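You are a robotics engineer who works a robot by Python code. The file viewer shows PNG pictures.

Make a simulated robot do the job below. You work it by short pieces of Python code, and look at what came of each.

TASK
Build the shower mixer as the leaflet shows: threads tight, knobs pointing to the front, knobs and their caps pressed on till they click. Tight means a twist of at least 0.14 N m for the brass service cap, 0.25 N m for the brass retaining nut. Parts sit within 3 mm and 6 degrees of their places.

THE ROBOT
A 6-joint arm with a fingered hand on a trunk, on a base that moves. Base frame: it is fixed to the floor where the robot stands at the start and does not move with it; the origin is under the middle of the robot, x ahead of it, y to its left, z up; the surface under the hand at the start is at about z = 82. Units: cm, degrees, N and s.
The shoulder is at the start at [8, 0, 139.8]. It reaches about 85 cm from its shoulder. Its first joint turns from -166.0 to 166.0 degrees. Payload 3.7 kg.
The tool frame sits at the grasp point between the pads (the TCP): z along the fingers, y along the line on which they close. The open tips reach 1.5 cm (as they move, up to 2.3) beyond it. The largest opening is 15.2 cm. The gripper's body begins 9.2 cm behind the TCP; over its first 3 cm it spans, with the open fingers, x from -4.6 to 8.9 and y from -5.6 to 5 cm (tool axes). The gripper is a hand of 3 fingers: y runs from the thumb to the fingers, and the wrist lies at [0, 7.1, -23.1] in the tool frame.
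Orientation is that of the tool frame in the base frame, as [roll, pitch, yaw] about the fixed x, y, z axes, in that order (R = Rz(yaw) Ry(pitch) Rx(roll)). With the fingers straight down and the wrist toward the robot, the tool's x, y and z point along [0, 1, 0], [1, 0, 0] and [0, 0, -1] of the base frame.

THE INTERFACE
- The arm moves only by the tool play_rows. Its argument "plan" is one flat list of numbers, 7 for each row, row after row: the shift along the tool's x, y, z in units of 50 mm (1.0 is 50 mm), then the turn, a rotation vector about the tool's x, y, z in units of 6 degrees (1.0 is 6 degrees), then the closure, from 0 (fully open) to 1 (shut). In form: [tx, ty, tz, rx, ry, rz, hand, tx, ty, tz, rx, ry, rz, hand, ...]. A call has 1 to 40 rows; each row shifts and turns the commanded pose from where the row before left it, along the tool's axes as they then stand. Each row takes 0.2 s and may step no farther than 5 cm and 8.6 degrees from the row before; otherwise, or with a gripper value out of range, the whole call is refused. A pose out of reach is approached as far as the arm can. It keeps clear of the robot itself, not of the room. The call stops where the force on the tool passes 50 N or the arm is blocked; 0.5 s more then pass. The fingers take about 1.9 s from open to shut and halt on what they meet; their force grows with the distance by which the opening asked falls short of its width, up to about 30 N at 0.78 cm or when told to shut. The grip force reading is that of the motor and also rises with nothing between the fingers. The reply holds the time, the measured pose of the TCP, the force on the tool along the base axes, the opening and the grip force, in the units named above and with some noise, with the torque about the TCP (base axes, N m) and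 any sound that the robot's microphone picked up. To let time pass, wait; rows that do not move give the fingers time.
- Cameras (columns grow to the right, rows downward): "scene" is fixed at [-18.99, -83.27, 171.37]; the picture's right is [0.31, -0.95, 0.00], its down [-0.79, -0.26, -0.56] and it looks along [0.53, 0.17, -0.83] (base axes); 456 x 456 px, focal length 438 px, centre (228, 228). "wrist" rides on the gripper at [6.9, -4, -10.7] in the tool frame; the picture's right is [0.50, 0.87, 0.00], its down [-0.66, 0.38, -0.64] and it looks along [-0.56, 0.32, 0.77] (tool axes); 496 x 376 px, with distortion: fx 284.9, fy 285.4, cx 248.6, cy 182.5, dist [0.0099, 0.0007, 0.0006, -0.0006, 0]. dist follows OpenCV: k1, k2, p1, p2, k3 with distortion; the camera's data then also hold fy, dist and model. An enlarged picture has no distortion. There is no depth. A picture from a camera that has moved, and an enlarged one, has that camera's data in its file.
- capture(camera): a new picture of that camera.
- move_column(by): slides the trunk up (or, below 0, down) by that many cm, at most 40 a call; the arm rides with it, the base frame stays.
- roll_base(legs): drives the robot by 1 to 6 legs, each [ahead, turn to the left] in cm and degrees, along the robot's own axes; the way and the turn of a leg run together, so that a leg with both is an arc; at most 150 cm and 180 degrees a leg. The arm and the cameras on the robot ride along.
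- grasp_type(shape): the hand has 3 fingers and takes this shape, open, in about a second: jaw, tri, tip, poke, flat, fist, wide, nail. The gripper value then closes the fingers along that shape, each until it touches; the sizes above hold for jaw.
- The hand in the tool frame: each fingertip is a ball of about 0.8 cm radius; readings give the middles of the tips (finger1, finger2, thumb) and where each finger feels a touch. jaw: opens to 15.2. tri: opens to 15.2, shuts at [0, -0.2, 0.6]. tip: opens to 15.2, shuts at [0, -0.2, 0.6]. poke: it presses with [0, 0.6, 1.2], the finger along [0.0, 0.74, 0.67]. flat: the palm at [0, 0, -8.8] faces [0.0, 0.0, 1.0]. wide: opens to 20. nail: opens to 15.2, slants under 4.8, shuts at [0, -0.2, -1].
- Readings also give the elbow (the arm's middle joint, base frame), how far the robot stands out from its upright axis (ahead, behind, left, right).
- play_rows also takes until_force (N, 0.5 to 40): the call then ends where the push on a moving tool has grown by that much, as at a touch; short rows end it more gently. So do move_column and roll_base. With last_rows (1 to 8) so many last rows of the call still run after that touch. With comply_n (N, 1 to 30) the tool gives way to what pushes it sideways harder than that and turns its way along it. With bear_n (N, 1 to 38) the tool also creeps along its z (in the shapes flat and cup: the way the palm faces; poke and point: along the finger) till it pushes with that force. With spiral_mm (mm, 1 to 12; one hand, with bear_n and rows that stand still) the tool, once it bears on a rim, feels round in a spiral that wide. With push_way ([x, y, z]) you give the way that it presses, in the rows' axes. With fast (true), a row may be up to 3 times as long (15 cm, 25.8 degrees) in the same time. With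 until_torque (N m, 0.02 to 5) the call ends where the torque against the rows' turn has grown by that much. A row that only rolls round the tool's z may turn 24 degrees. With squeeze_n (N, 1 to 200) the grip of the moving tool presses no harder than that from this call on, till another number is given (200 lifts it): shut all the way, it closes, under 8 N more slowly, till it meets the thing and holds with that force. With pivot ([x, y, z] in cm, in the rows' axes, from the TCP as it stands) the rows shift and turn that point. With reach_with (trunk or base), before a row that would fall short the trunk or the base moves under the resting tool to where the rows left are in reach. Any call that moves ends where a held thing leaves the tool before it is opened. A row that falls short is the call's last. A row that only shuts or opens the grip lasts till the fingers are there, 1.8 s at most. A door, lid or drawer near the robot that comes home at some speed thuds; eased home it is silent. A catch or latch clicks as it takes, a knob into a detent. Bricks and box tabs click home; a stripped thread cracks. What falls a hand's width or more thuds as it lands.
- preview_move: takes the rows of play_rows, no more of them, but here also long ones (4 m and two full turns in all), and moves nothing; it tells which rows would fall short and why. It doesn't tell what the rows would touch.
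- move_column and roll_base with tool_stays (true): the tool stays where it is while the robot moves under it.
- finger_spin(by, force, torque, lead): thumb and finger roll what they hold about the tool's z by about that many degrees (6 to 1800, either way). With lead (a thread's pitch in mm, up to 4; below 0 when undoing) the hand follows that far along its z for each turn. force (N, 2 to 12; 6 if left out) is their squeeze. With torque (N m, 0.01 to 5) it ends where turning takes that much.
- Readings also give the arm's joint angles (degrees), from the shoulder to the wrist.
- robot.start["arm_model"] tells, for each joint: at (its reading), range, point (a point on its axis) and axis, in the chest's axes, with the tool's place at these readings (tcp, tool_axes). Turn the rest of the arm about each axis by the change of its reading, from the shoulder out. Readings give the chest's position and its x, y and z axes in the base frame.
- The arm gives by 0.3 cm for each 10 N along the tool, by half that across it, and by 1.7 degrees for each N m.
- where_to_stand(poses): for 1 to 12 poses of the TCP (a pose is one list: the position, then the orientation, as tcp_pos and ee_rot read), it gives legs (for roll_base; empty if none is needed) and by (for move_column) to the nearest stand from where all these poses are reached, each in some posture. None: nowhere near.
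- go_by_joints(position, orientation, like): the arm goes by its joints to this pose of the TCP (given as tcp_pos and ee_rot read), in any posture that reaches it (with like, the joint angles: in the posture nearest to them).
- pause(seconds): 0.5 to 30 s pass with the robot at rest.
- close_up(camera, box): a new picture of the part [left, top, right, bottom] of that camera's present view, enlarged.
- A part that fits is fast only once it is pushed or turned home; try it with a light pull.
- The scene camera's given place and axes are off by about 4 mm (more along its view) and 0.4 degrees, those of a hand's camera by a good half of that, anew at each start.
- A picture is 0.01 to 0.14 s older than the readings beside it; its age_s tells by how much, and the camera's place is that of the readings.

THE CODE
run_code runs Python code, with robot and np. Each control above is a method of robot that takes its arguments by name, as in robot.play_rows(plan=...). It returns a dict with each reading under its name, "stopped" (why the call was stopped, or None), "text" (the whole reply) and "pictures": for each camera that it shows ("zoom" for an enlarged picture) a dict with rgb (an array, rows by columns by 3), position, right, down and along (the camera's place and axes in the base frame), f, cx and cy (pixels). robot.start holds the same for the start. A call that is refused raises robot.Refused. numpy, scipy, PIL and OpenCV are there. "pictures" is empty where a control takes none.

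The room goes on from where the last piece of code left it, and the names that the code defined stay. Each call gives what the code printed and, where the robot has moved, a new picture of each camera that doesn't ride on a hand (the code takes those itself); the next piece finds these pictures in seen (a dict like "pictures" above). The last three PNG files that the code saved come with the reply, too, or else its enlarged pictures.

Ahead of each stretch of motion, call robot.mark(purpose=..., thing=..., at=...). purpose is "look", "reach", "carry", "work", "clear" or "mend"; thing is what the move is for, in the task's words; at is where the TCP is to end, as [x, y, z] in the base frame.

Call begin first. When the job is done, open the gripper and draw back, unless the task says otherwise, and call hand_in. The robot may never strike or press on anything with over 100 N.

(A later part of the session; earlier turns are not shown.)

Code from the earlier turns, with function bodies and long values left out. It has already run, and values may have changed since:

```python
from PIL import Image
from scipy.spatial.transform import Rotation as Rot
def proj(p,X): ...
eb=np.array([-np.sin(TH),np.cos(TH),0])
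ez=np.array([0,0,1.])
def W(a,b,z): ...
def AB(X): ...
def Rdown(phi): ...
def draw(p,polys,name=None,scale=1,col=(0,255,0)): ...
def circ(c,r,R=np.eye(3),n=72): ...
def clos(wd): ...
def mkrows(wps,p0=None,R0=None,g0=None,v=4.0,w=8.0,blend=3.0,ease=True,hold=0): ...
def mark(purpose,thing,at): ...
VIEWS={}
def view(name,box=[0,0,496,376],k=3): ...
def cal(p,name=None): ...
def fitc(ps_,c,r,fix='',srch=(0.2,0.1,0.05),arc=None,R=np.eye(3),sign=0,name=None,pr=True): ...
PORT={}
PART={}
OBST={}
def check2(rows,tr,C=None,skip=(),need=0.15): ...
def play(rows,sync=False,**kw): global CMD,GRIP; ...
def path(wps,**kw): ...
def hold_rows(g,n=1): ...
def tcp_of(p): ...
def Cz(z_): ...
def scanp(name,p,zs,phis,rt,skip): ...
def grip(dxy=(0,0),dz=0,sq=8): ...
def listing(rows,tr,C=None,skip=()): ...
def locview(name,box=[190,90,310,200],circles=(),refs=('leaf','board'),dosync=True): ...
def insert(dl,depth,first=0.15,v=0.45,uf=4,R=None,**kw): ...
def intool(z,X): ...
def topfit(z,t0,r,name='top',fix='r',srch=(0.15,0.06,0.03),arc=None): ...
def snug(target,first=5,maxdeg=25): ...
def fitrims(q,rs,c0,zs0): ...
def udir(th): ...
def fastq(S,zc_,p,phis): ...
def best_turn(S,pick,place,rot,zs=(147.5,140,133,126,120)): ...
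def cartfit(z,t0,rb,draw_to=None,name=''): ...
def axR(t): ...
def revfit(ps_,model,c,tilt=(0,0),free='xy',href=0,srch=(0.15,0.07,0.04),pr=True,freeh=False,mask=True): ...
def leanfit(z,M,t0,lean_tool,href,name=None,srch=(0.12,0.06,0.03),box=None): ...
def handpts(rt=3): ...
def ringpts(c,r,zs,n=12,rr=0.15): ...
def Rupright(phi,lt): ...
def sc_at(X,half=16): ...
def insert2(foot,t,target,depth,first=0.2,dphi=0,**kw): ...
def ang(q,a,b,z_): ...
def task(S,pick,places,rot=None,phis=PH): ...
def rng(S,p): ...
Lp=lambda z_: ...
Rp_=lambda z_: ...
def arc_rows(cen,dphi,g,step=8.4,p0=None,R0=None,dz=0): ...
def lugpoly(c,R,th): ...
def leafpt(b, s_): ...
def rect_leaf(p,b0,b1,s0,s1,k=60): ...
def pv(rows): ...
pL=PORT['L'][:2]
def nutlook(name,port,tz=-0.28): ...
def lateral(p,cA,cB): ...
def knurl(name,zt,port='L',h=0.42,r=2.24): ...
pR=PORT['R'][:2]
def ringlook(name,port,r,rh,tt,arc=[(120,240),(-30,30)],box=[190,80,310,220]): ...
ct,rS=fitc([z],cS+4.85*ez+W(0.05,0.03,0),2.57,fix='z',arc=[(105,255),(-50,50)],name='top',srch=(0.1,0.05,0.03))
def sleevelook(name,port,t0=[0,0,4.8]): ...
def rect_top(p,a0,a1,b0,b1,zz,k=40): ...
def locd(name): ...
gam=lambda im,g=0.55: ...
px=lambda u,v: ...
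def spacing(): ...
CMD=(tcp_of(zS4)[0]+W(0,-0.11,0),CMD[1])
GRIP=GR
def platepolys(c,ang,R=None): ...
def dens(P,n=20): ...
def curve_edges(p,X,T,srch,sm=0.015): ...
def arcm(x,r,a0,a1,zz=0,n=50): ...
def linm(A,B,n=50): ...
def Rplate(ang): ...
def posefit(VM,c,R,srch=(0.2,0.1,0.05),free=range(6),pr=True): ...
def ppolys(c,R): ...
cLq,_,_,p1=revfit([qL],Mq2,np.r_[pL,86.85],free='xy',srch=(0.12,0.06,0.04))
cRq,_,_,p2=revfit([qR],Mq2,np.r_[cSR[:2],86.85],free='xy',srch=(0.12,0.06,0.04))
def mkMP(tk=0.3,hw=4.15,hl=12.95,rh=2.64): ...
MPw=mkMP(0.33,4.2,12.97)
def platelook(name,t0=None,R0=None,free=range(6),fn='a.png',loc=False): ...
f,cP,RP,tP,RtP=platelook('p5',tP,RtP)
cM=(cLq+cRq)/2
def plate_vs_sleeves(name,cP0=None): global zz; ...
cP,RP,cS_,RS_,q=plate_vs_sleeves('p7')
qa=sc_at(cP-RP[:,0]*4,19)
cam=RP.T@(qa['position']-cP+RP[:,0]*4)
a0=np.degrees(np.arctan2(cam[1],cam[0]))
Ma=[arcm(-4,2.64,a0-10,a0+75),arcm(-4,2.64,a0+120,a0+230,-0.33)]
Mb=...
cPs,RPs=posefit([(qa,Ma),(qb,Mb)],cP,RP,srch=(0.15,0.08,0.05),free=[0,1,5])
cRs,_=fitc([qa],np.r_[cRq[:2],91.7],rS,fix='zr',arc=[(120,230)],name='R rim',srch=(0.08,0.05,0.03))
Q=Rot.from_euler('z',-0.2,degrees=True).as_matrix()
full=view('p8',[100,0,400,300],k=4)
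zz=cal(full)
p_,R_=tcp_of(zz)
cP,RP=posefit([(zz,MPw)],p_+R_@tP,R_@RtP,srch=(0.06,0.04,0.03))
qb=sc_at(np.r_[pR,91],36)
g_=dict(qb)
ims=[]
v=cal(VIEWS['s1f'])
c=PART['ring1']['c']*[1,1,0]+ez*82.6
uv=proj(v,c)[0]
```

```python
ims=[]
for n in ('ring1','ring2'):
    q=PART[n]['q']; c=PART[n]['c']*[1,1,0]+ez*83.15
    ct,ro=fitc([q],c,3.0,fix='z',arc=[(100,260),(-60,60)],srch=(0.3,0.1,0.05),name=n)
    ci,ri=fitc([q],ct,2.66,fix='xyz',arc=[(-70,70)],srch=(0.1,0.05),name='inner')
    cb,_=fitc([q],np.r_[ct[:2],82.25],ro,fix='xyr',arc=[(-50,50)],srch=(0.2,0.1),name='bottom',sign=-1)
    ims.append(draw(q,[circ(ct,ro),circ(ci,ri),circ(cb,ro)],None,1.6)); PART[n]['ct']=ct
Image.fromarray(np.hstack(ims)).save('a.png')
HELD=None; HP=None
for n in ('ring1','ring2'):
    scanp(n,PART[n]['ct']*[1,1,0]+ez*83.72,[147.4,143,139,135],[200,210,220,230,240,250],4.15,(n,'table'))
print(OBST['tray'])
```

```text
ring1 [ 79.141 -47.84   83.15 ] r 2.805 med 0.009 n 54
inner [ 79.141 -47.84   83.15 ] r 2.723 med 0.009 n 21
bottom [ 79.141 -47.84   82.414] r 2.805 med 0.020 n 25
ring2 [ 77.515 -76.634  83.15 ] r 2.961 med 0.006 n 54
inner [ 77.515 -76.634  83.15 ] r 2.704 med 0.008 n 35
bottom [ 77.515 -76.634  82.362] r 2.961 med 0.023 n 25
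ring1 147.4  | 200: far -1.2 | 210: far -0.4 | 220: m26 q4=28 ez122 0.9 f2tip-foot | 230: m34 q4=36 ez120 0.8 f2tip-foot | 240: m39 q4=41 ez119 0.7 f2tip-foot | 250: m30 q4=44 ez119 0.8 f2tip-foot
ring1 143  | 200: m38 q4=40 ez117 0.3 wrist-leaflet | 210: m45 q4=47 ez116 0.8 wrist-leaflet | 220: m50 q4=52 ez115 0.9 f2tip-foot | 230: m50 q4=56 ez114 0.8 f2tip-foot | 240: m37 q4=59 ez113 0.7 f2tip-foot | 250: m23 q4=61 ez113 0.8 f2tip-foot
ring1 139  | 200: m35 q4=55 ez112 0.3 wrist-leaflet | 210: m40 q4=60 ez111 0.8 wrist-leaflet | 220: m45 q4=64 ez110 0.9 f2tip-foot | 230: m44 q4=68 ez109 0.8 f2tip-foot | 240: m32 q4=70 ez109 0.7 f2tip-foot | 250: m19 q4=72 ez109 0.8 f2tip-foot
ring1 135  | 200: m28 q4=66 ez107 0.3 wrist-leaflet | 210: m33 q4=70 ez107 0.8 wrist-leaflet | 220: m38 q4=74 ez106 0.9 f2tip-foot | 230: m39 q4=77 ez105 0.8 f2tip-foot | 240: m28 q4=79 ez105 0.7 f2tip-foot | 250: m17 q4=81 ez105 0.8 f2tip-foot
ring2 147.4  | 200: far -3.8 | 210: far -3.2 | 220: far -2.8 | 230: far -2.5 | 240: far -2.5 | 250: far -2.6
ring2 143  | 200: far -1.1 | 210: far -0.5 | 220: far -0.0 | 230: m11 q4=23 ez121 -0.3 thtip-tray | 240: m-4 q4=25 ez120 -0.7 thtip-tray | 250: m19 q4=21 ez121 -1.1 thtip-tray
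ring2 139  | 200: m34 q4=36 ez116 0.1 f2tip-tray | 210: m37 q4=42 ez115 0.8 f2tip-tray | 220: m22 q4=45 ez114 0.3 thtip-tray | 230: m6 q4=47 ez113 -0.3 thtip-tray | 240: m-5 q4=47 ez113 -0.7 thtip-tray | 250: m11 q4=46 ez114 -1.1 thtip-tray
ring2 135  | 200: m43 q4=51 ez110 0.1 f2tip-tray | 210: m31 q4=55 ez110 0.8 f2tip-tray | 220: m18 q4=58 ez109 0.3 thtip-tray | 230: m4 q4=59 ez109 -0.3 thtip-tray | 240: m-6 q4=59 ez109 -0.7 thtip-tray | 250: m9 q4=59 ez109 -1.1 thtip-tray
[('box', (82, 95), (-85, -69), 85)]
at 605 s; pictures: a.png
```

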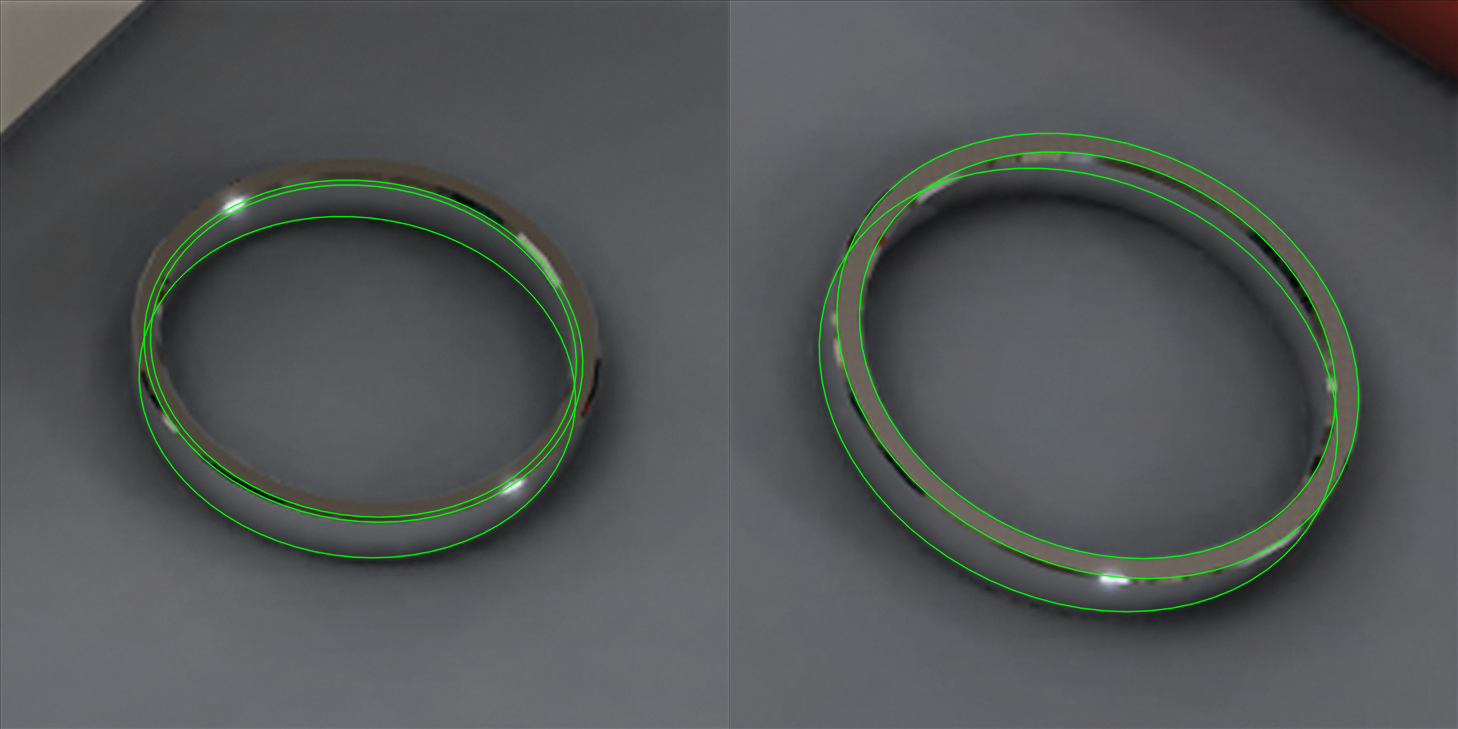

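```python
OBST['plateOn']=[('box',(51.5,59.95),(-50.6,-24.6),90.65)]
cG=W(79.25,-47.81,82.25); hov=np.r_[cG[:2],85.4]
g=clos(13.3)
p0=CMD[0]
rows,tr=mkrows([(p0+5*ez,Rdown(268),g),(W(64,-45,96.0),Rdown(250),clos(9.5)),(W(77.5,-48.3,89.5),Rdown(235),clos(6.7)),(hov+1.0*ez,Rdown(234),None),(hov,None,None)],CMD[0],CMD[1],g,blend=2.5)
GR=GRIP; GRIP=g; listing(rows,tr); ok=check2(rows,tr,need=0.1); GRIP=GR
```

```text
[ 53.59 -37.68  92.03] 270 m 26 [ 119.  -66. -146.] (0.57, 'thtip-plateOn')
[ 53.82 -37.84  94.96] 268 m 22 [ 125.  -73. -147.] (3.11, 'f2tip-plateOn')
[ 56.02 -39.39  95.92] 264 m 23 [ 124.  -75. -149.] (2.34, 'f2tip-cream')
[ 58.98 -41.47  95.95] 259 m 21 [ 121.  -75. -151.] (2.06, 'f2tip-cream')
[ 61.94 -43.55  95.98] 254 m 21 [ 117.  -76. -151.] (3.93, 'f1tip-plateOn')
[ 64.98 -45.17  95.45] 249 m 22 [ 111.  -75. -150.] (3.46, 'f1tip-plateOn')
[ 68.16 -46.02  94.  ] 245 m 25 [ 102.  -71. -147.] (4.01, 'f1tip-plateOn')
[ 71.35 -46.8   92.46] 242 m 29 [  92.  -68. -143.] (2.84, 'f2tip-leaflet')
[ 74.53 -47.57  90.93] 238 m 34 [  81.  -64. -138.] (-0.39, 'f2tip-leaflet')
[ 77.51 -48.16  89.16] 235 m 41 [  67.  -58. -131.] (0.12, 'f2-leaflet')
[ 79.16 -47.84  86.51] 234 m 48 [  52.  -51. -124.] (1.37, 'palm-leaflet')
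[ 79.25 -47.81  85.4 ] 234 m 45 [  47.  -48. -121.] (1.21, 'thtip-ring1')
  rows 12 joint margin (20.7, array([ -51.,   -6.,    0.,  117.,  -19.,  -76., -151.])) clear (-0.56, 'f2tip-leaflet') elbow z 113 | every row is in reach
at 605 s; pictures: scene
```

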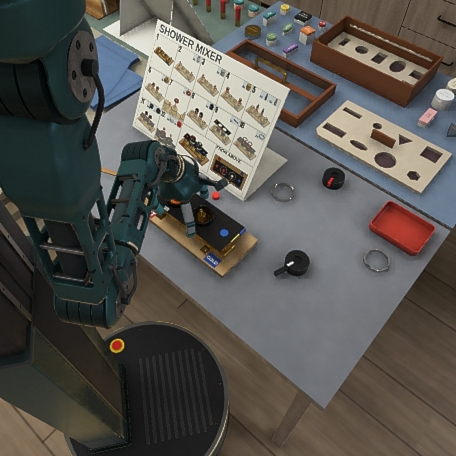

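```python
scanp('r1',cG+1.45*ez,[147.4],[222,226,230,234],4.15,('ring1','table'))
rows,tr=mkrows([(p0+5*ez,Rdown(268),g),(W(62,-48,96.0),Rdown(250),clos(9.5)),(W(77,-52,89.5),Rdown(232),clos(6.7)),(hov+1.2*ez,Rdown(230),None),(hov,None,None)],CMD[0],CMD[1],g,blend=2.5)
GR=GRIP; GRIP=g; listing(rows,tr); ok=check2(rows,tr,need=0.1); GRIP=GR
```

```text
r1 147.4  | 222: m26 q4=28 ez122 0.8 f2tip-foot | 226: m30 q4=32 ez121 0.8 f2tip-foot | 230: m33 q4=35 ez120 0.7 f2tip-foot | 234: m35 q4=37 ez120 0.7 f2tip-foot
[ 53.59 -37.68  92.05] 270 m 26 [ 119.  -66. -146.] (0.58, 'thtip-plateOn')
[ 53.78 -37.92  95.01] 268 m 22 [ 125.  -73. -147.] (3.16, 'f2tip-plateOn')
[ 55.54 -40.07  95.92] 264 m 22 [ 125.  -75. -150.] (2.64, 'f2tip-cream')
[ 57.86 -42.92  95.95] 259 m 18 [ 123.  -74. -154.] (2.81, 'f2tip-cream')
[ 60.19 -45.77  95.98] 254 m 16 [ 121.  -74. -156.] (2.98, 'f2tip-slR')
[ 62.79 -48.04  95.58] 249 m 17 [ 116.  -73. -155.] (3.63, 'f1tip-plateOn')
[ 65.99 -49.07  94.27] 245 m 20 [ 107.  -71. -152.] (3.0, 'f1tip-plateOn')
[ 69.27 -49.94  92.85] 241 m 24 [  98.  -68. -148.] (4.7, 'f1tip-plateOn')
[ 72.55 -50.81  91.43] 237 m 29 [  87.  -65. -143.] (3.22, 'f2tip-leaflet')
[ 75.76 -51.55  89.99] 233 m 35 [  75.  -61. -137.] (2.67, 'f2-leaflet')
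[ 77.95 -50.22  88.27] 231 m 44 [  62.  -57. -128.] (2.45, 'f2-leaflet')
[ 79.21 -47.89  86.5 ] 230 m 48 [  50.  -53. -119.] (1.43, 'palm-leaflet')
[ 79.25 -47.81  85.4 ] 230 m 43 [  45.  -50. -116.] (1.22, 'thtip-ring1')
  rows 13 joint margin (16.4, array([ -46.,  -10.,    0.,  121.,  -17.,  -74., -156.])) clear (0.58, 'thtip-plateOn') elbow z 113 | every row is in reach
at 605 s; pictures: scene
```

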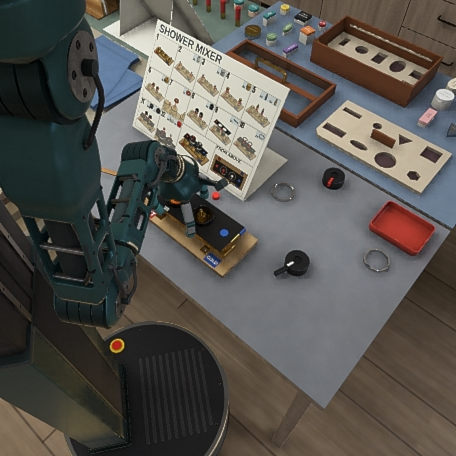

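```python
hov=np.r_[cG[:2],85.4]+W(0,-0.35,0)
rows,tr=mkrows([(p0+5*ez,Rdown(268),g),(W(62,-48,96.0),Rdown(250),clos(9.5)),(W(77,-52,89.5),Rdown(232),clos(6.8)),(hov+1.0*ez+W(0,-0.2,0),Rdown(230),None),(hov,None,None)],CMD[0],CMD[1],g,blend=2.5)
mark('clear','black plate',p0+5*ez)
r=play(hold_rows(g))
GRIP=g
if check2(rows,tr,need=0.3):
    mark('reach','chrome ring',np.r_[cG[:2],83.7])
    r=play(rows)
    full=view('g1',k=3); f=cal(full)
    draw(f,[circ(cG+0.85*ez,3.0),circ(cG,3.0)],'a.png',0.8)
    q=sc_at(cG+7*ez,48); draw(q,[],'b.png',1.6)
    q=sc_at(np.r_[cM[:2],90.6],60); draw(q,[],'c.png',1.6)
```

```text
t 607.0 tcp(ab) [ 53.63 -37.56  90.77] phi 270.1 tilt [-0.1 -0.1] F(ab) [-0.3  0.2 -0.9] Tq [0.03, -0.01, -0.01] w 13.36 gf 0.2 stop: None
    mean force: [-0.16, 0.04, 0.55] | fingertips: [[6.46, 3.67, 0.55], [-6.5, 3.7, 0.63], [-0.06, -7.44, 0.55]] | joint angles: [-68.3, -18.2, 0.0, 116.1, -21.5, -64.0, -145.8] | joints allow a turn about the tool's z of: [80.0, -10.0]
    meas-cmd [ 0.04  0.12 -0.13] [-0.05  0.13 -0.05]
  rows 12 joint margin (16.1, array([ -44.,   -9.,    0.,  119.,  -16.,  -74., -156.])) clear (0.64, 'thtip-plateOn') elbow z 113 | every row is in reach
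t 609.9 tcp(ab) [ 79.26 -48.17  85.31] phi 230.3 tilt [ 0.01 -0.14] F(ab) [ 0.46  0.2  -1.4 ] Tq [0.0, 0.02, 0.02] w 6.79 gf 0.1 stop: None
    fingertips: [[3.6, 2.15, 0.57], [-3.67, 2.07, 0.67], [0.0, -4.18, 0.58]] | joint angles: [-42.3, 28.9, 0.0, 44.9, -36.8, -49.4, -116.9] | joints allow a turn about the tool's z of: [20.0, -30.0]
    meas-cmd [ 0.01 -0.01 -0.09] [-0.13  0.04  0.3 ]
at 610 s; pictures: scene, a.png, b.png, c.png
```

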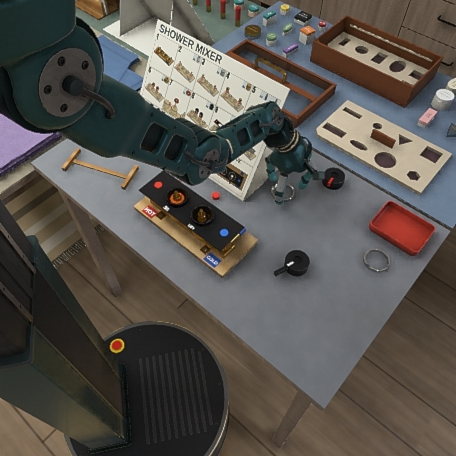

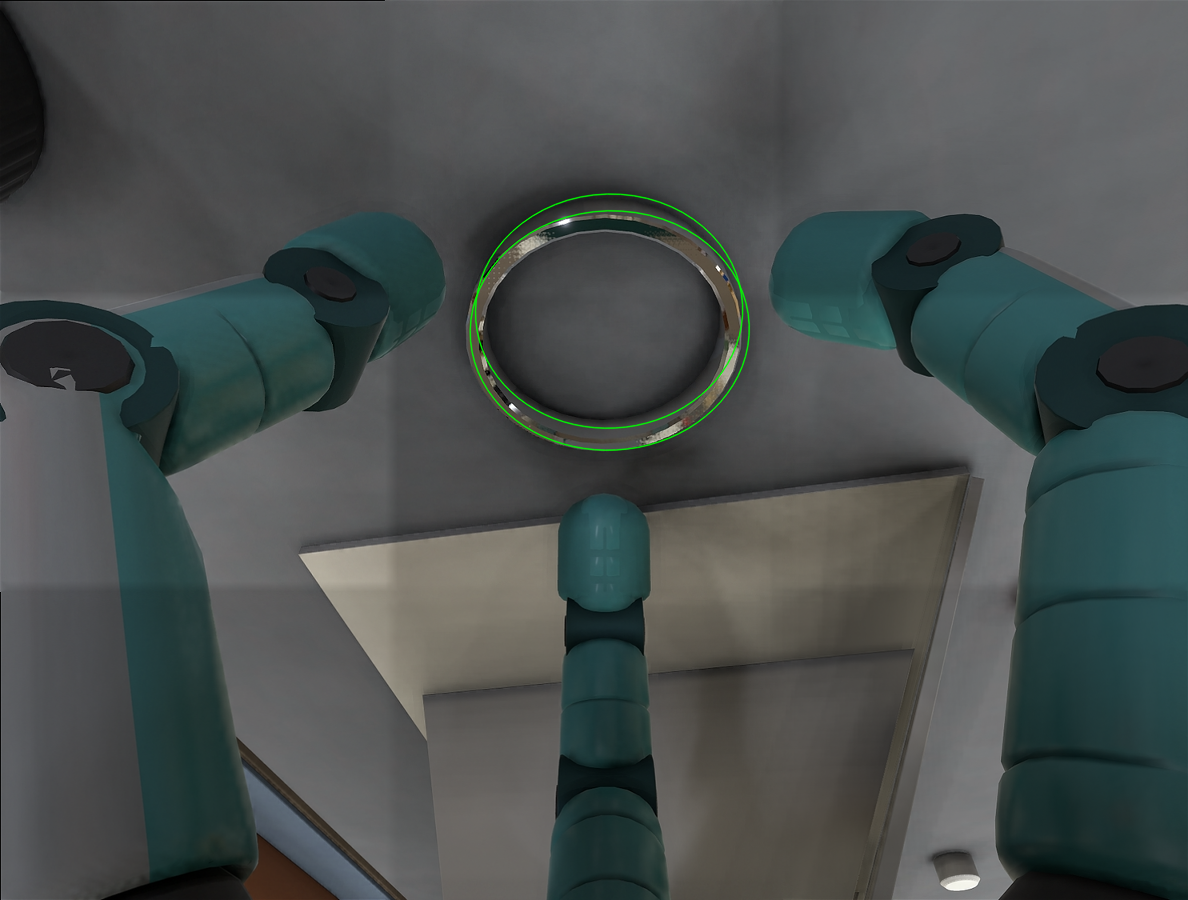

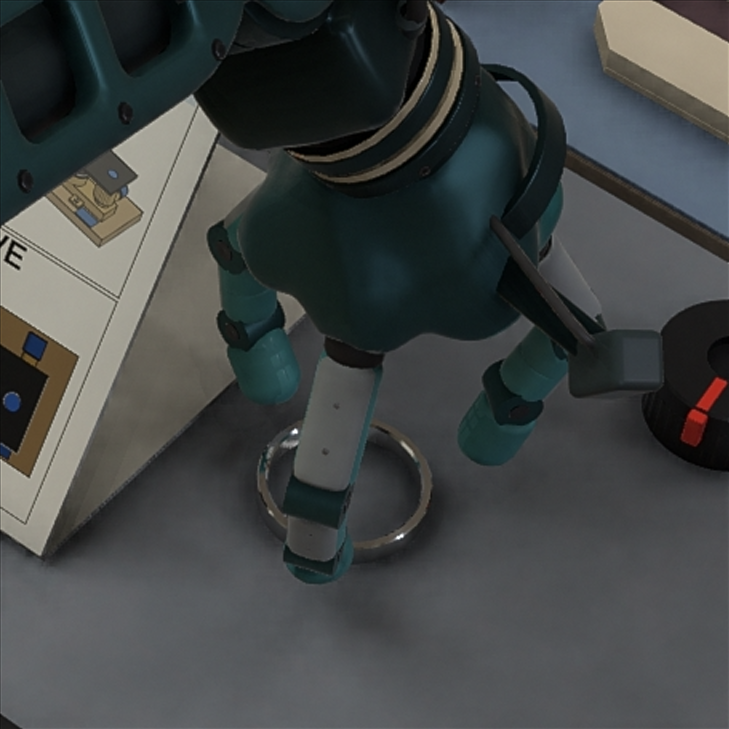

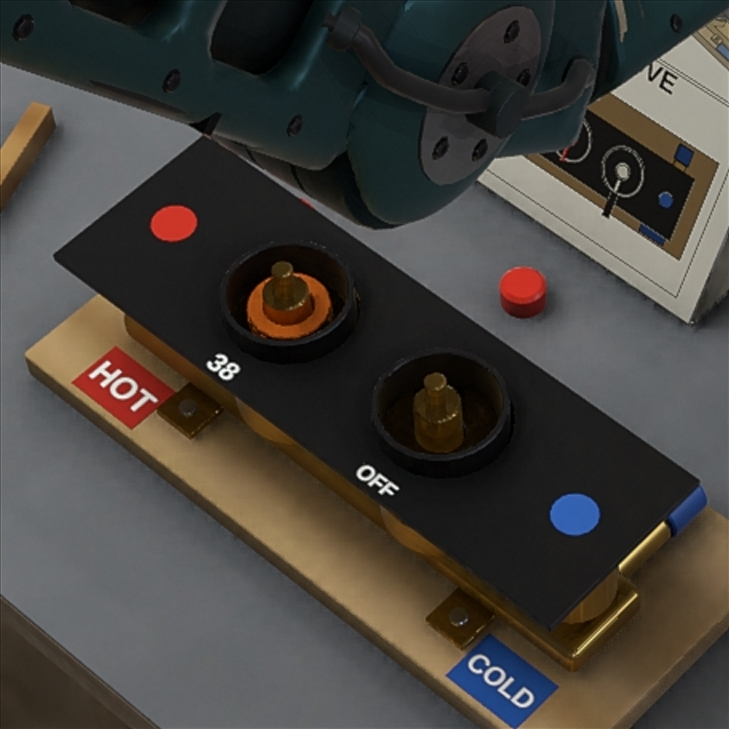

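```python
z=cal(view('g1z',[175,60,335,210],k=6))
ct,ro=fitc([z],cG+0.8*ez+W(0.07,0.05,0),2.98,fix='z',arc=[(80,280)],srch=(0.12,0.06,0.03),name='outer')
ci,ri=fitc([z],ct,2.66,fix='z',arc=[(-80,80)],srch=(0.12,0.06,0.03),name='inner')
print(intool(z,ct),intool(z,ci))
draw(z,[circ(ct,ro),circ(ci,ri),circ(np.r_[ct[:2],82.25],ri)],'a.png',0.9)
qL=sc_at(np.r_[pL,91.5],18); qR=sc_at(np.r_[pR,91.5],18)
sLt,_=fitc([qL],np.r_[cLq[:2],91.7],rS,fix='zr',arc=[(110,250)],srch=(0.12,0.06,0.04),name='L rim')
sRt,_=fitc([qR],np.r_[cRq[:2],91.7],rS,fix='zr',arc=[(110,250)],srch=(0.12,0.06,0.04),name='R rim')
for nm,x in (('red',10.5),('blue',-10.5)):
    X=np.r_[cM[:2],90.63]+eb*x; fitc([sc_at(X,10)],X,0.9,fix='z',srch=(0.2,0.1,0.05),name=nm)
ims=[]
for q_,c in ((qL,sLt),(qR,sRt)):
    g_=dict(q_); g_['rgb']=gam(q_['rgb'],0.5); ims.append(draw(g_,[circ(c,rS)],None,1.4))
Image.fromarray(np.hstack(ims)).save('b.png')
```

```text
outer [ 79.386 -47.756  83.05 ] r 2.984 med 0.003 n 49
inner [ 79.371 -47.848  83.05 ] r 2.591 med 0.007 n 35
[-0.48  0.27  2.36] [-0.4   0.22  2.36]
L rim [ 55.739 -33.55   91.7  ] r 2.577 med 0.003 n 35
R rim [ 55.755 -41.552  91.7  ] r 2.577 med 0.006 n 35
red [ 55.762 -27.083  90.63 ] r 0.903 med 0.002 n 90
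blue [ 55.872 -48.114  90.63 ] r 0.902 med 0.002 n 90
at 610 s; pictures: a.png, b.png
```

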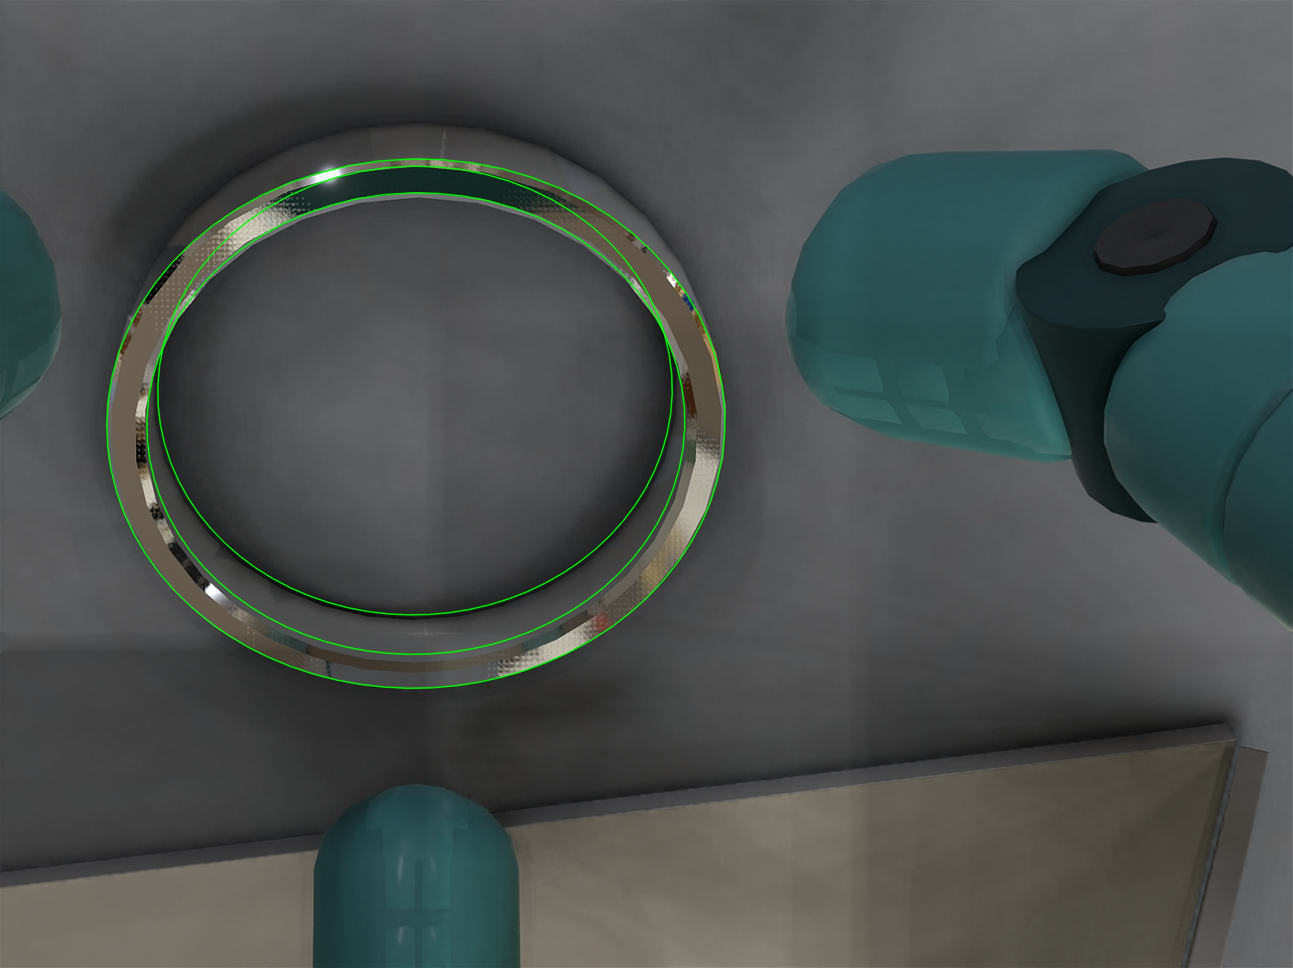

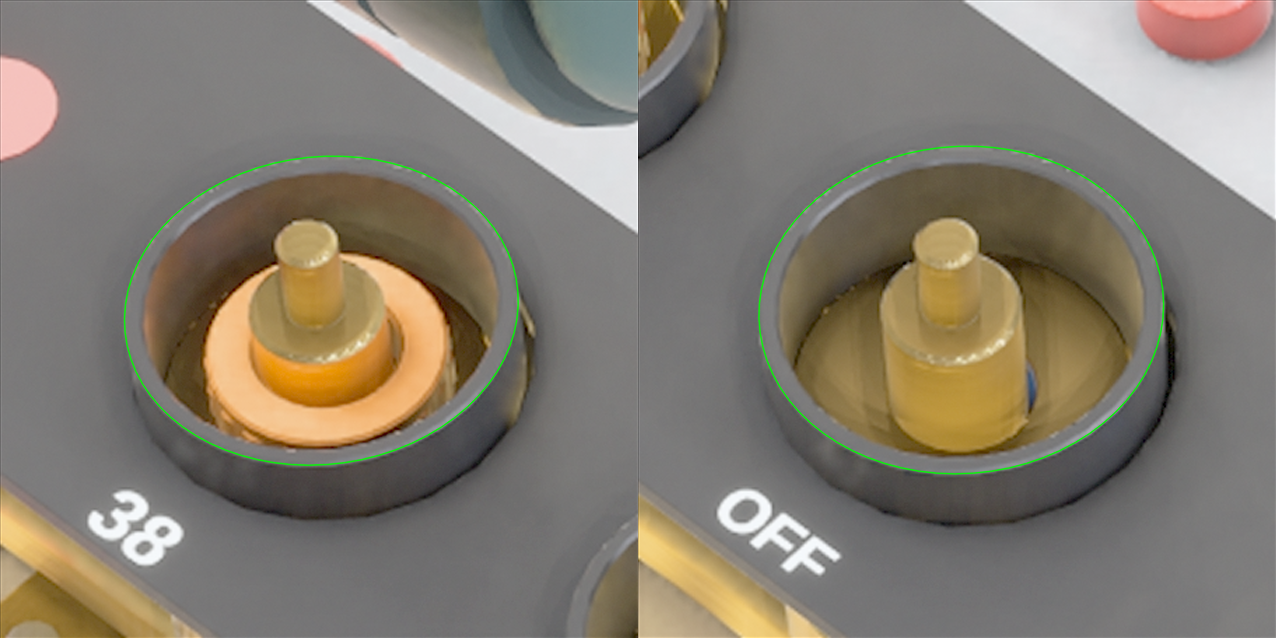

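```python
def to_table(dxy,ztab,first=0.5):
    dl=CMD[1]@np.r_[dxy,0]; d=ztab-1.4
    r1,t1=path([(CMD[0]+dl-first*ez,None,None),(CMD[0]+dl-(d-0.4)*ez,None,None)],v=0.8,blend=0.2,ease=False)
    r2,t2=mkrows([(CMD[0]+dl-(d+0.3)*ez,None,None)],*t1[-1],v=0.18,ease=False)
    return play(np.vstack([r1,r2]),until_force=2.5)
r=to_table([-0.42,0.23],3.18)
z=cal(view('g2',[165,70,335,230],k=5)); c_,t_=topfit(z,[0,0,0.55],2.985,fix='r',arc=[(100,260),(-35,35)],srch=(0.2,0.08,0.04))
draw(z,[circ(c_,2.985),circ(c_,2.65)],'a.png',0.8)
```

```text
t 611.8 tcp(ab) [ 79.39 -47.56  83.72] phi 230.3 tilt [-0.06 -0.08] F(ab) [-0.63  0.71 -0.3 ] Tq [0.01, 0.01, -0.01] w 6.92 gf 0.1 stop: stopped in row 6: the force on the tool changed by as much as was asked; the commanded pose now lies on the row's line, as far along as the tool got
    fingertips: [[3.6, 2.15, 0.57], [-3.72, 2.07, 0.68], [0.0, -4.18, 0.58]] | joint angles: [-43.0, 33.0, 0.0, 32.7, -41.8, -43.5, -109.2] | joints allow a turn about the tool's z of: [10.0, -30.0] | stopped in row 6: the force on the tool changed by as much as was asked; the commanded pose now lies on the row's line, as far along as the tool got
    meas-cmd [0.04 0.13 0.4 ] [-0.04  0.09  0.3 ]
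top [ 79.204 -47.574  82.934] r 2.985 med 0.003 n 55
    in tool [-0.03  0.09  0.63]
at 612 s; pictures: scene, a.png
```

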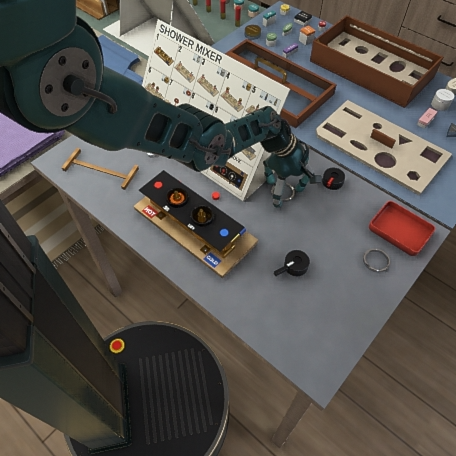

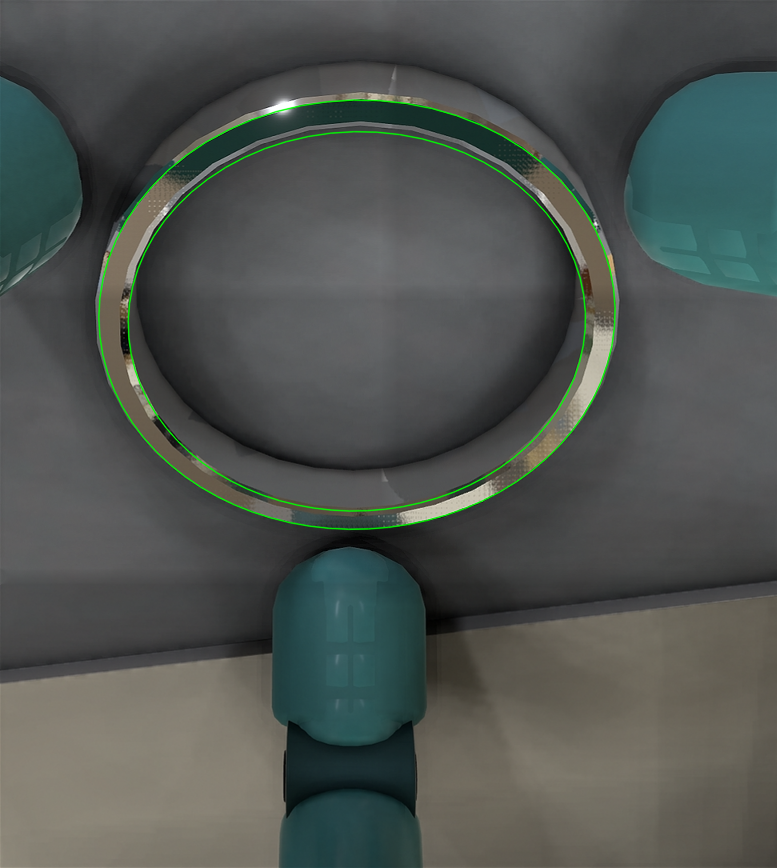

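```python
r=grip(dxy=(0,0),dz=0.07,sq=6); r=play(hold_rows(1.0,2))
z=cal(view('g3',[165,70,335,230],k=5)); c_,t_=topfit(z,[0,0,0.5],2.985,fix='r',arc=[(100,160),(200,260)],srch=(0.1,0.05,0.03))
draw(z,[circ(c_,2.985)],'a.png',0.8)
```

```text
t 613.0 tcp(ab) [ 79.3  -47.65  83.46] phi 230.3 tilt [ 0.01 -0.14] F(ab) [-0.39 -0.61  1.  ] Tq [0.04, 0.0, -0.01] w 5.66 gf 6.3 stop: None
    fingertips: [[3.11, 1.82, 0.56], [-3.18, 1.81, 0.54], [0.09, -3.48, 0.6]] | touch: [[2.59, 1.62, 0.71], [-2.59, 1.7, 0.65], [0.02, -2.86, 0.75]] | joint angles: [-43.0, 32.7, 0.0, 33.3, -41.7, -43.7, -109.4] | joints allow a turn about the tool's z of: [10.0, -30.0]
    meas-cmd [-0.09 -0.09 -0.19] [-0.09 -0.05  0.  ]
    tips (array([-0.03,  0.1 ,  0.57]), np.float64(3.582175415005333))
t 613.5 tcp(ab) [ 79.29 -47.64  83.47] phi 230.3 tilt [ 0.01 -0.14] F(ab) [-0.47  0.34  1.2 ] Tq [0.01, -0.02, 0.02] w 5.59 gf 5.9 stop: None
    mean force: [0.28, 0.7, 0.92] | fingertips: [[3.11, 1.82, 0.56], [-3.18, 1.81, 0.54], [0.09, -3.48, 0.6]] | touch: [[2.57, 1.58, 0.67], [-2.59, 1.56, 0.68], [-0.01, -2.95, 0.71]] | joint angles: [-43.0, 32.7, 0.0, 33.3, -41.7, -43.7, -109.5] | joints allow a turn about the tool's z of: [10.0, -30.0]
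    meas-cmd [-0.09 -0.08 -0.18] [-0.09 -0.05  0.  ]
top [ 79.21  -47.442  82.947] r 2.985 med 0.003 n 26
    in tool [-0.17  0.19  0.62]
at 614 s; pictures: scene, a.png
```

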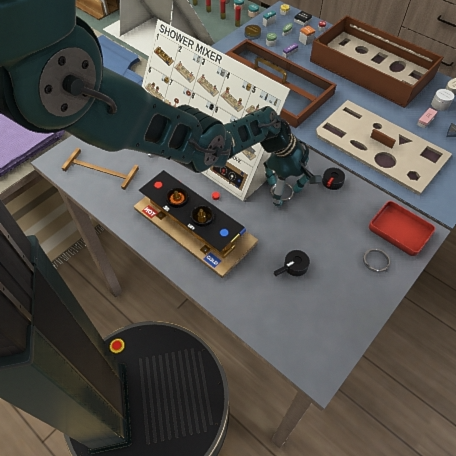

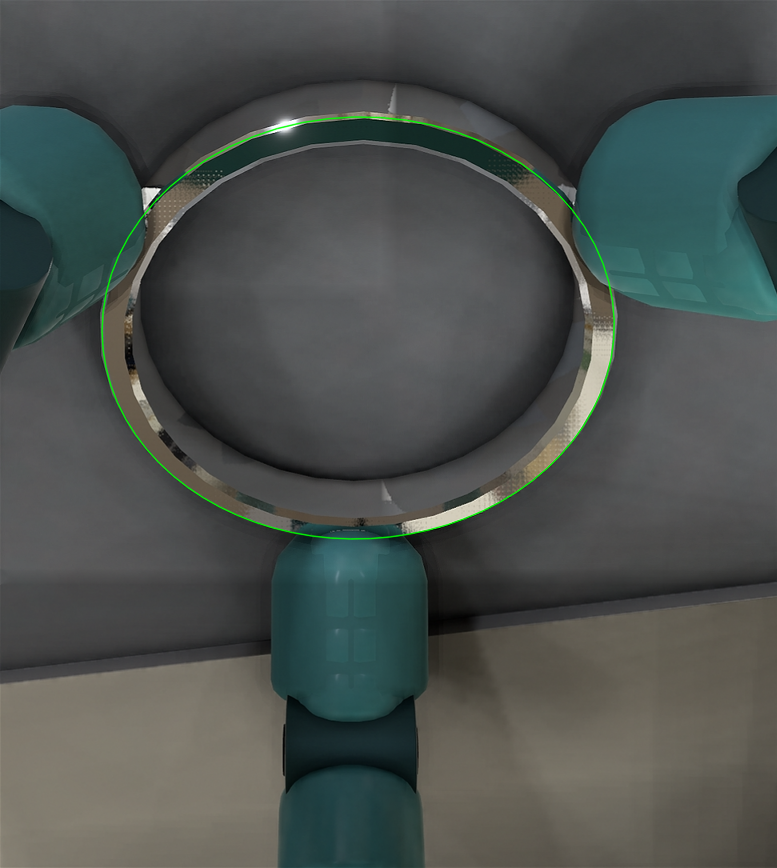

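```python
mark('carry','chrome ring',np.r_[pL,92.0])
rows,tr=path([(CMD[0]+0.8*ez,None,None),(CMD[0]+2.0*ez+W(0,-0.6,0),None,None)],v=0.7,blend=0.3)
r=play(rows)
def ringfit(z,t0,free=(0,1,2,3,4),srch=(0.1,0.05,0.03),pr=True):
    p_,R_=tcp_of(z); Rr=R_@np.diag([1,-1,-1.])     # ring axes: camera lies toward +30 deg
    M=[arcm(0,3.0,120,180,-0.06,30),arcm(0,3.0,240,300,-0.06,30),arcm(0,2.66,0,60,-0.06,30),arcm(0,2.66,170,250,-0.8,30),arcm(0,3.0,-5,65,-0.8,30)]
    c,R=posefit([(z,M)],p_+R_@np.array(t0,float),Rr,srch=srch,free=free,pr=pr); return c,R,R_.T@(c-p_)
z=cal(view('g4',[165,70,335,230],k=5)); c_,Rr,tG=ringfit(z,[-0.12,0.15,0.55]); print(tG)
draw(z,[circ(c_-Rr[:,2]*h,r_,Rr) for h,r_ in ((0.06,3.0),(0.06,2.66),(0.8,2.66),(0.8,3.0))],'a.png',1.0)
```

```text
t 614.9 tcp(ab) [ 79.42 -48.11  85.67] phi 230.3 tilt [ 0.01 -0.14] F(ab) [-0.41 -0.07 -0.2 ] Tq [0.04, 0.04, 0.0] w 5.57 gf 5.9 stop: None
    fingertips: [[3.11, 1.82, 0.56], [-3.18, 1.81, 0.54], [0.09, -3.48, 0.6]] | touch: [[2.64, 1.64, 0.65], [-2.59, 1.51, 0.63], [0.04, -2.87, 0.7]] | joint angles: [-42.2, 29.3, 0.0, 44.8, -36.6, -49.4, -117.2] | joints allow a turn about the tool's z of: [20.0, -30.0]
    meas-cmd [0.03 0.05 0.02] [-0.09 -0.05  0.  ]
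c [ 79.334 -48.197  85.173] ang 230.28 normal lean [-0.545  0.363] [(28, 0.008), (25, 0.005), (30, 0.004), (27, -0.003), (25, -0.006)]
[-0.11  0.17  0.59]
at 615 s; pictures: scene, a.png
```

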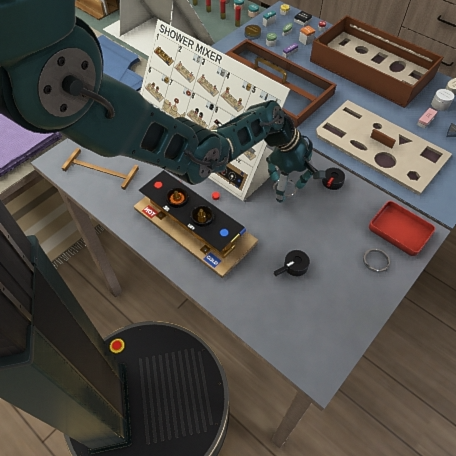

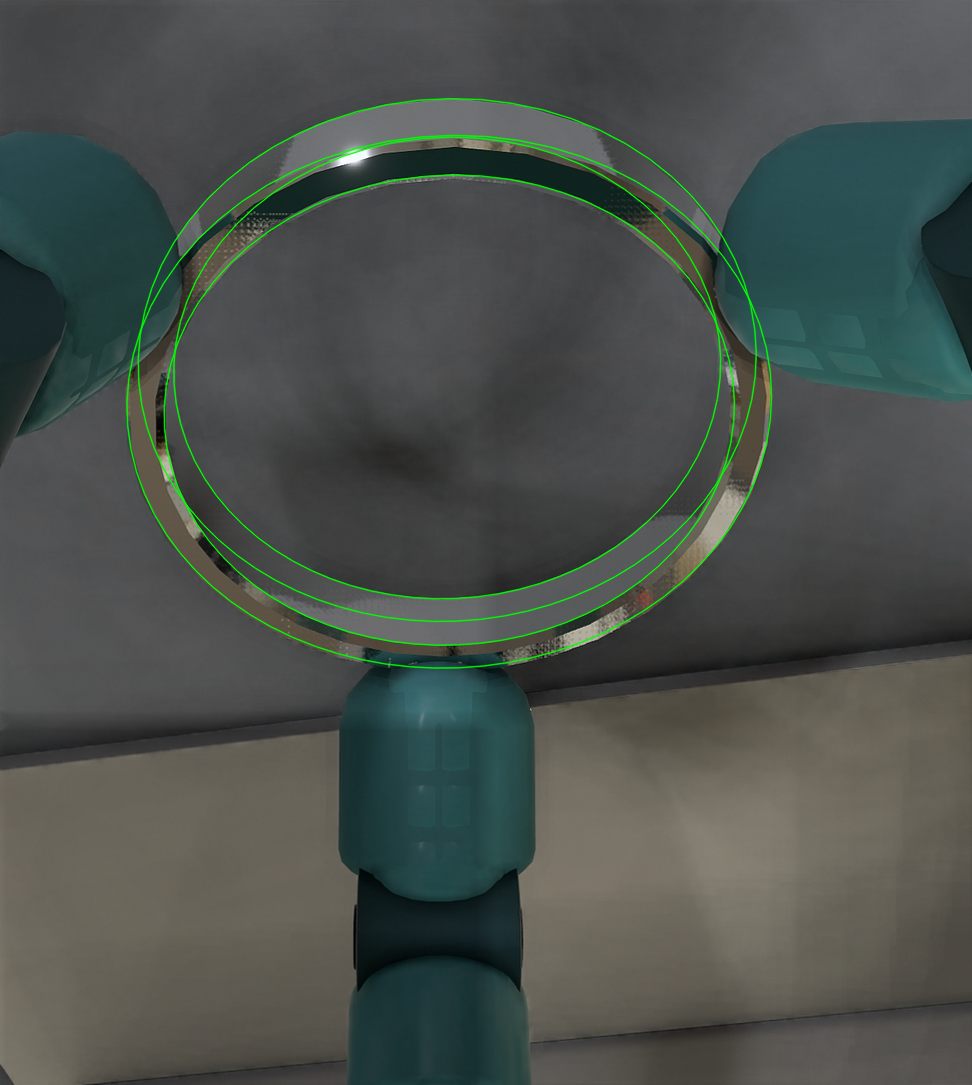

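```python
OBST.pop('ring1',None); HELD=3.6; HP=ringpts([-0.1,0.16],3.0,[1.45,0.8],n=20)
Re=Rdown(240); pe=np.r_[(sLt-Re@np.r_[tG[:2],0])[:2],93.6]
wps=[(W(77,-52,89.0),Rdown(231),None),(W(67,-49,94.5),Rdown(236),None),(W(60,-38.5,95.6),Rdown(239),None),(pe*[1,1,0]+95.5*ez,Re,None),(pe,None,None)]
rows,tr=path(wps,blend=1.6,v=3.2)
listing(rows,tr); ok=check2(rows,tr,need=0.3)
```

```text
[ 78.98 -48.82  86.22] 230 m 48 [  50.  -52. -121.] (2.34, 'palm-leaflet')
[ 77.81 -50.69  87.86] 231 m 44 [  61.  -56. -128.] (3.01, 'f2-leaflet')
[ 75.99 -51.68  89.54] 231 m 38 [  72.  -60. -134.] (2.98, 'f2-leaflet')
[ 73.39 -50.92  90.99] 233 m 35 [  83.  -65. -137.] (3.26, 'f2-leaflet')
[ 70.77 -50.13  92.43] 234 m 33 [  93.  -69. -139.] (4.5, 'f2tip-leaflet')
[ 68.15 -49.34  93.87] 235 m 31 [ 101.  -73. -141.] (4.54, 'f1tip-plateOn')
[ 66.04 -47.56  94.65] 236 m 32 [ 107.  -76. -140.] (3.62, 'f1tip-plateOn')
[ 64.33 -45.    94.92] 237 m 36 [ 109.  -79. -136.] (3.05, 'f1tip-plateOn')
[ 62.62 -42.43  95.19] 238 m 33 [ 112.  -82. -132.] (2.47, 'held-slR')
[ 60.91 -39.87  95.46] 239 m 30 [ 114.  -85. -128.] (1.68, 'f1tip-blue')
[ 59.06 -37.42  95.58] 239 m 26 [ 115.  -89. -124.] (1.94, 'held-cream')
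[ 57.02 -35.09  95.53] 240 m 23 [ 115.  -92. -119.] (1.15, 'held-cream')
[ 55.83 -33.73  94.57] 240 m 23 [ 114.  -92. -115.] (1.43, 'held-slL')
[ 55.83 -33.73  93.6 ] 240 m 24 [ 112.  -91. -114.] (0.48, 'held-slL')
  rows 14 joint margin (22.6, array([ -79.,   -6.,    0.,  114.,  -38.,  -92., -115.])) clear (0.48, 'held-slL') elbow z 113 | every row is in reach
at 615 s; pictures: scene
```

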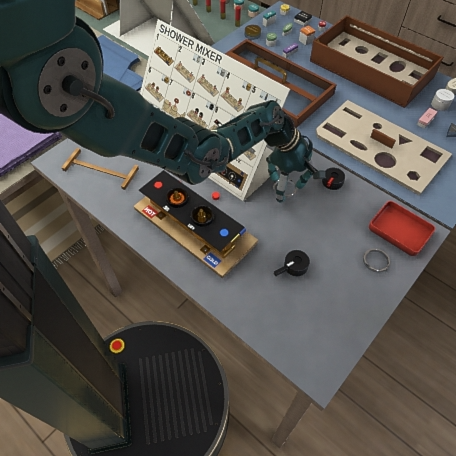

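```python
r=play(rows)
def chromelook(name,st,port):
    z,f=locview(name,[165,70,335,230],dosync=False)
    c_,Rr,t=ringfit(z,tG,srch=(0.07,0.04,0.03)); print('in tool',t)
    pp_=PORT[port][:2]; q=sc_at(np.r_[pp_,92],20)
    cs_,_=fitc([z],np.r_[pp_,93.07],0.4,fix='zr',arc=[(70,290)],name='stem',srch=(0.15,0.05,0.03))
    csq,_=fitc([q],np.r_[pp_,93.07],0.4,fix='zr',arc=[(70,290)],name='stem scene',srch=(0.15,0.05,0.03))
    st_=st+cs_-csq
    polys=[circ(c_-Rr[:,2]*h,r_,Rr) for h,r_ in ((0.06,3.0),(0.8,2.66))]
    g_=dict(z); g_['rgb']=gam(z['rgb'],0.7); draw(g_,polys+[circ(st_,rS),circ(cs_,0.4)],'a.png',0.8)
    g_=dict(q); g_['rgb']=gam(q['rgb'],0.7); draw(g_,polys[:1]+[circ(st,rS)],'b.png',1.9)
    print('ring - sleeve',AB(c_-st),'via stem',AB(c_-st_)); return z,q,c_,Rr,st_
z,q,c_,Rr,st_=chromelook('G5',sLt,'L')
```

```text
t 618.1 tcp(ab) [ 55.99 -33.65  93.52] phi 239.4 tilt [-0.22  0.02] F(ab) [-0.    0.76 -0.1 ] Tq [0.0, 0.0, 0.01] w 5.58 gf 5.8 stop: None
    fingertips: [[3.11, 1.82, 0.56], [-3.18, 1.81, 0.54], [0.09, -3.48, 0.6]] | touch: [[2.51, 1.6, 0.71], [-2.68, 1.58, 0.72], [0.06, -2.88, 0.67]] | joint angles: [-78.6, -5.7, 0.0, 111.4, -37.5, -90.9, -113.9] | joints allow a turn about the tool's z of: [40.0, -50.0]
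    meas-cmd [ 0.16  0.07 -0.08] [ 0.1  0.2 -0.6]
loc d [ 0.021 -0.045 -0.077 -0.082 -0.01  -0.093] sd [0.072 0.052 0.045 0.072 0.129 0.1  ] [(88, 0.004)]
c [ 55.941 -33.587  93.095] ang 239.47 normal lean [0.324 1.065] [(27, 0.0), (30, 0.003), (30, -0.002), (27, -0.003), (26, 0.005)]
in tool [-0.12  0.12  0.53]
stem [ 55.68  -33.525  93.07 ] r 0.400 med 0.000 n 55
stem scene [ 55.689 -33.506  93.07 ] r 0.400 med 0.002 n 55
ring - sleeve [ 0.2  -0.04  1.4 ] via stem [ 0.21 -0.02  1.4 ]
at 618 s; pictures: scene, a.png, b.png
```

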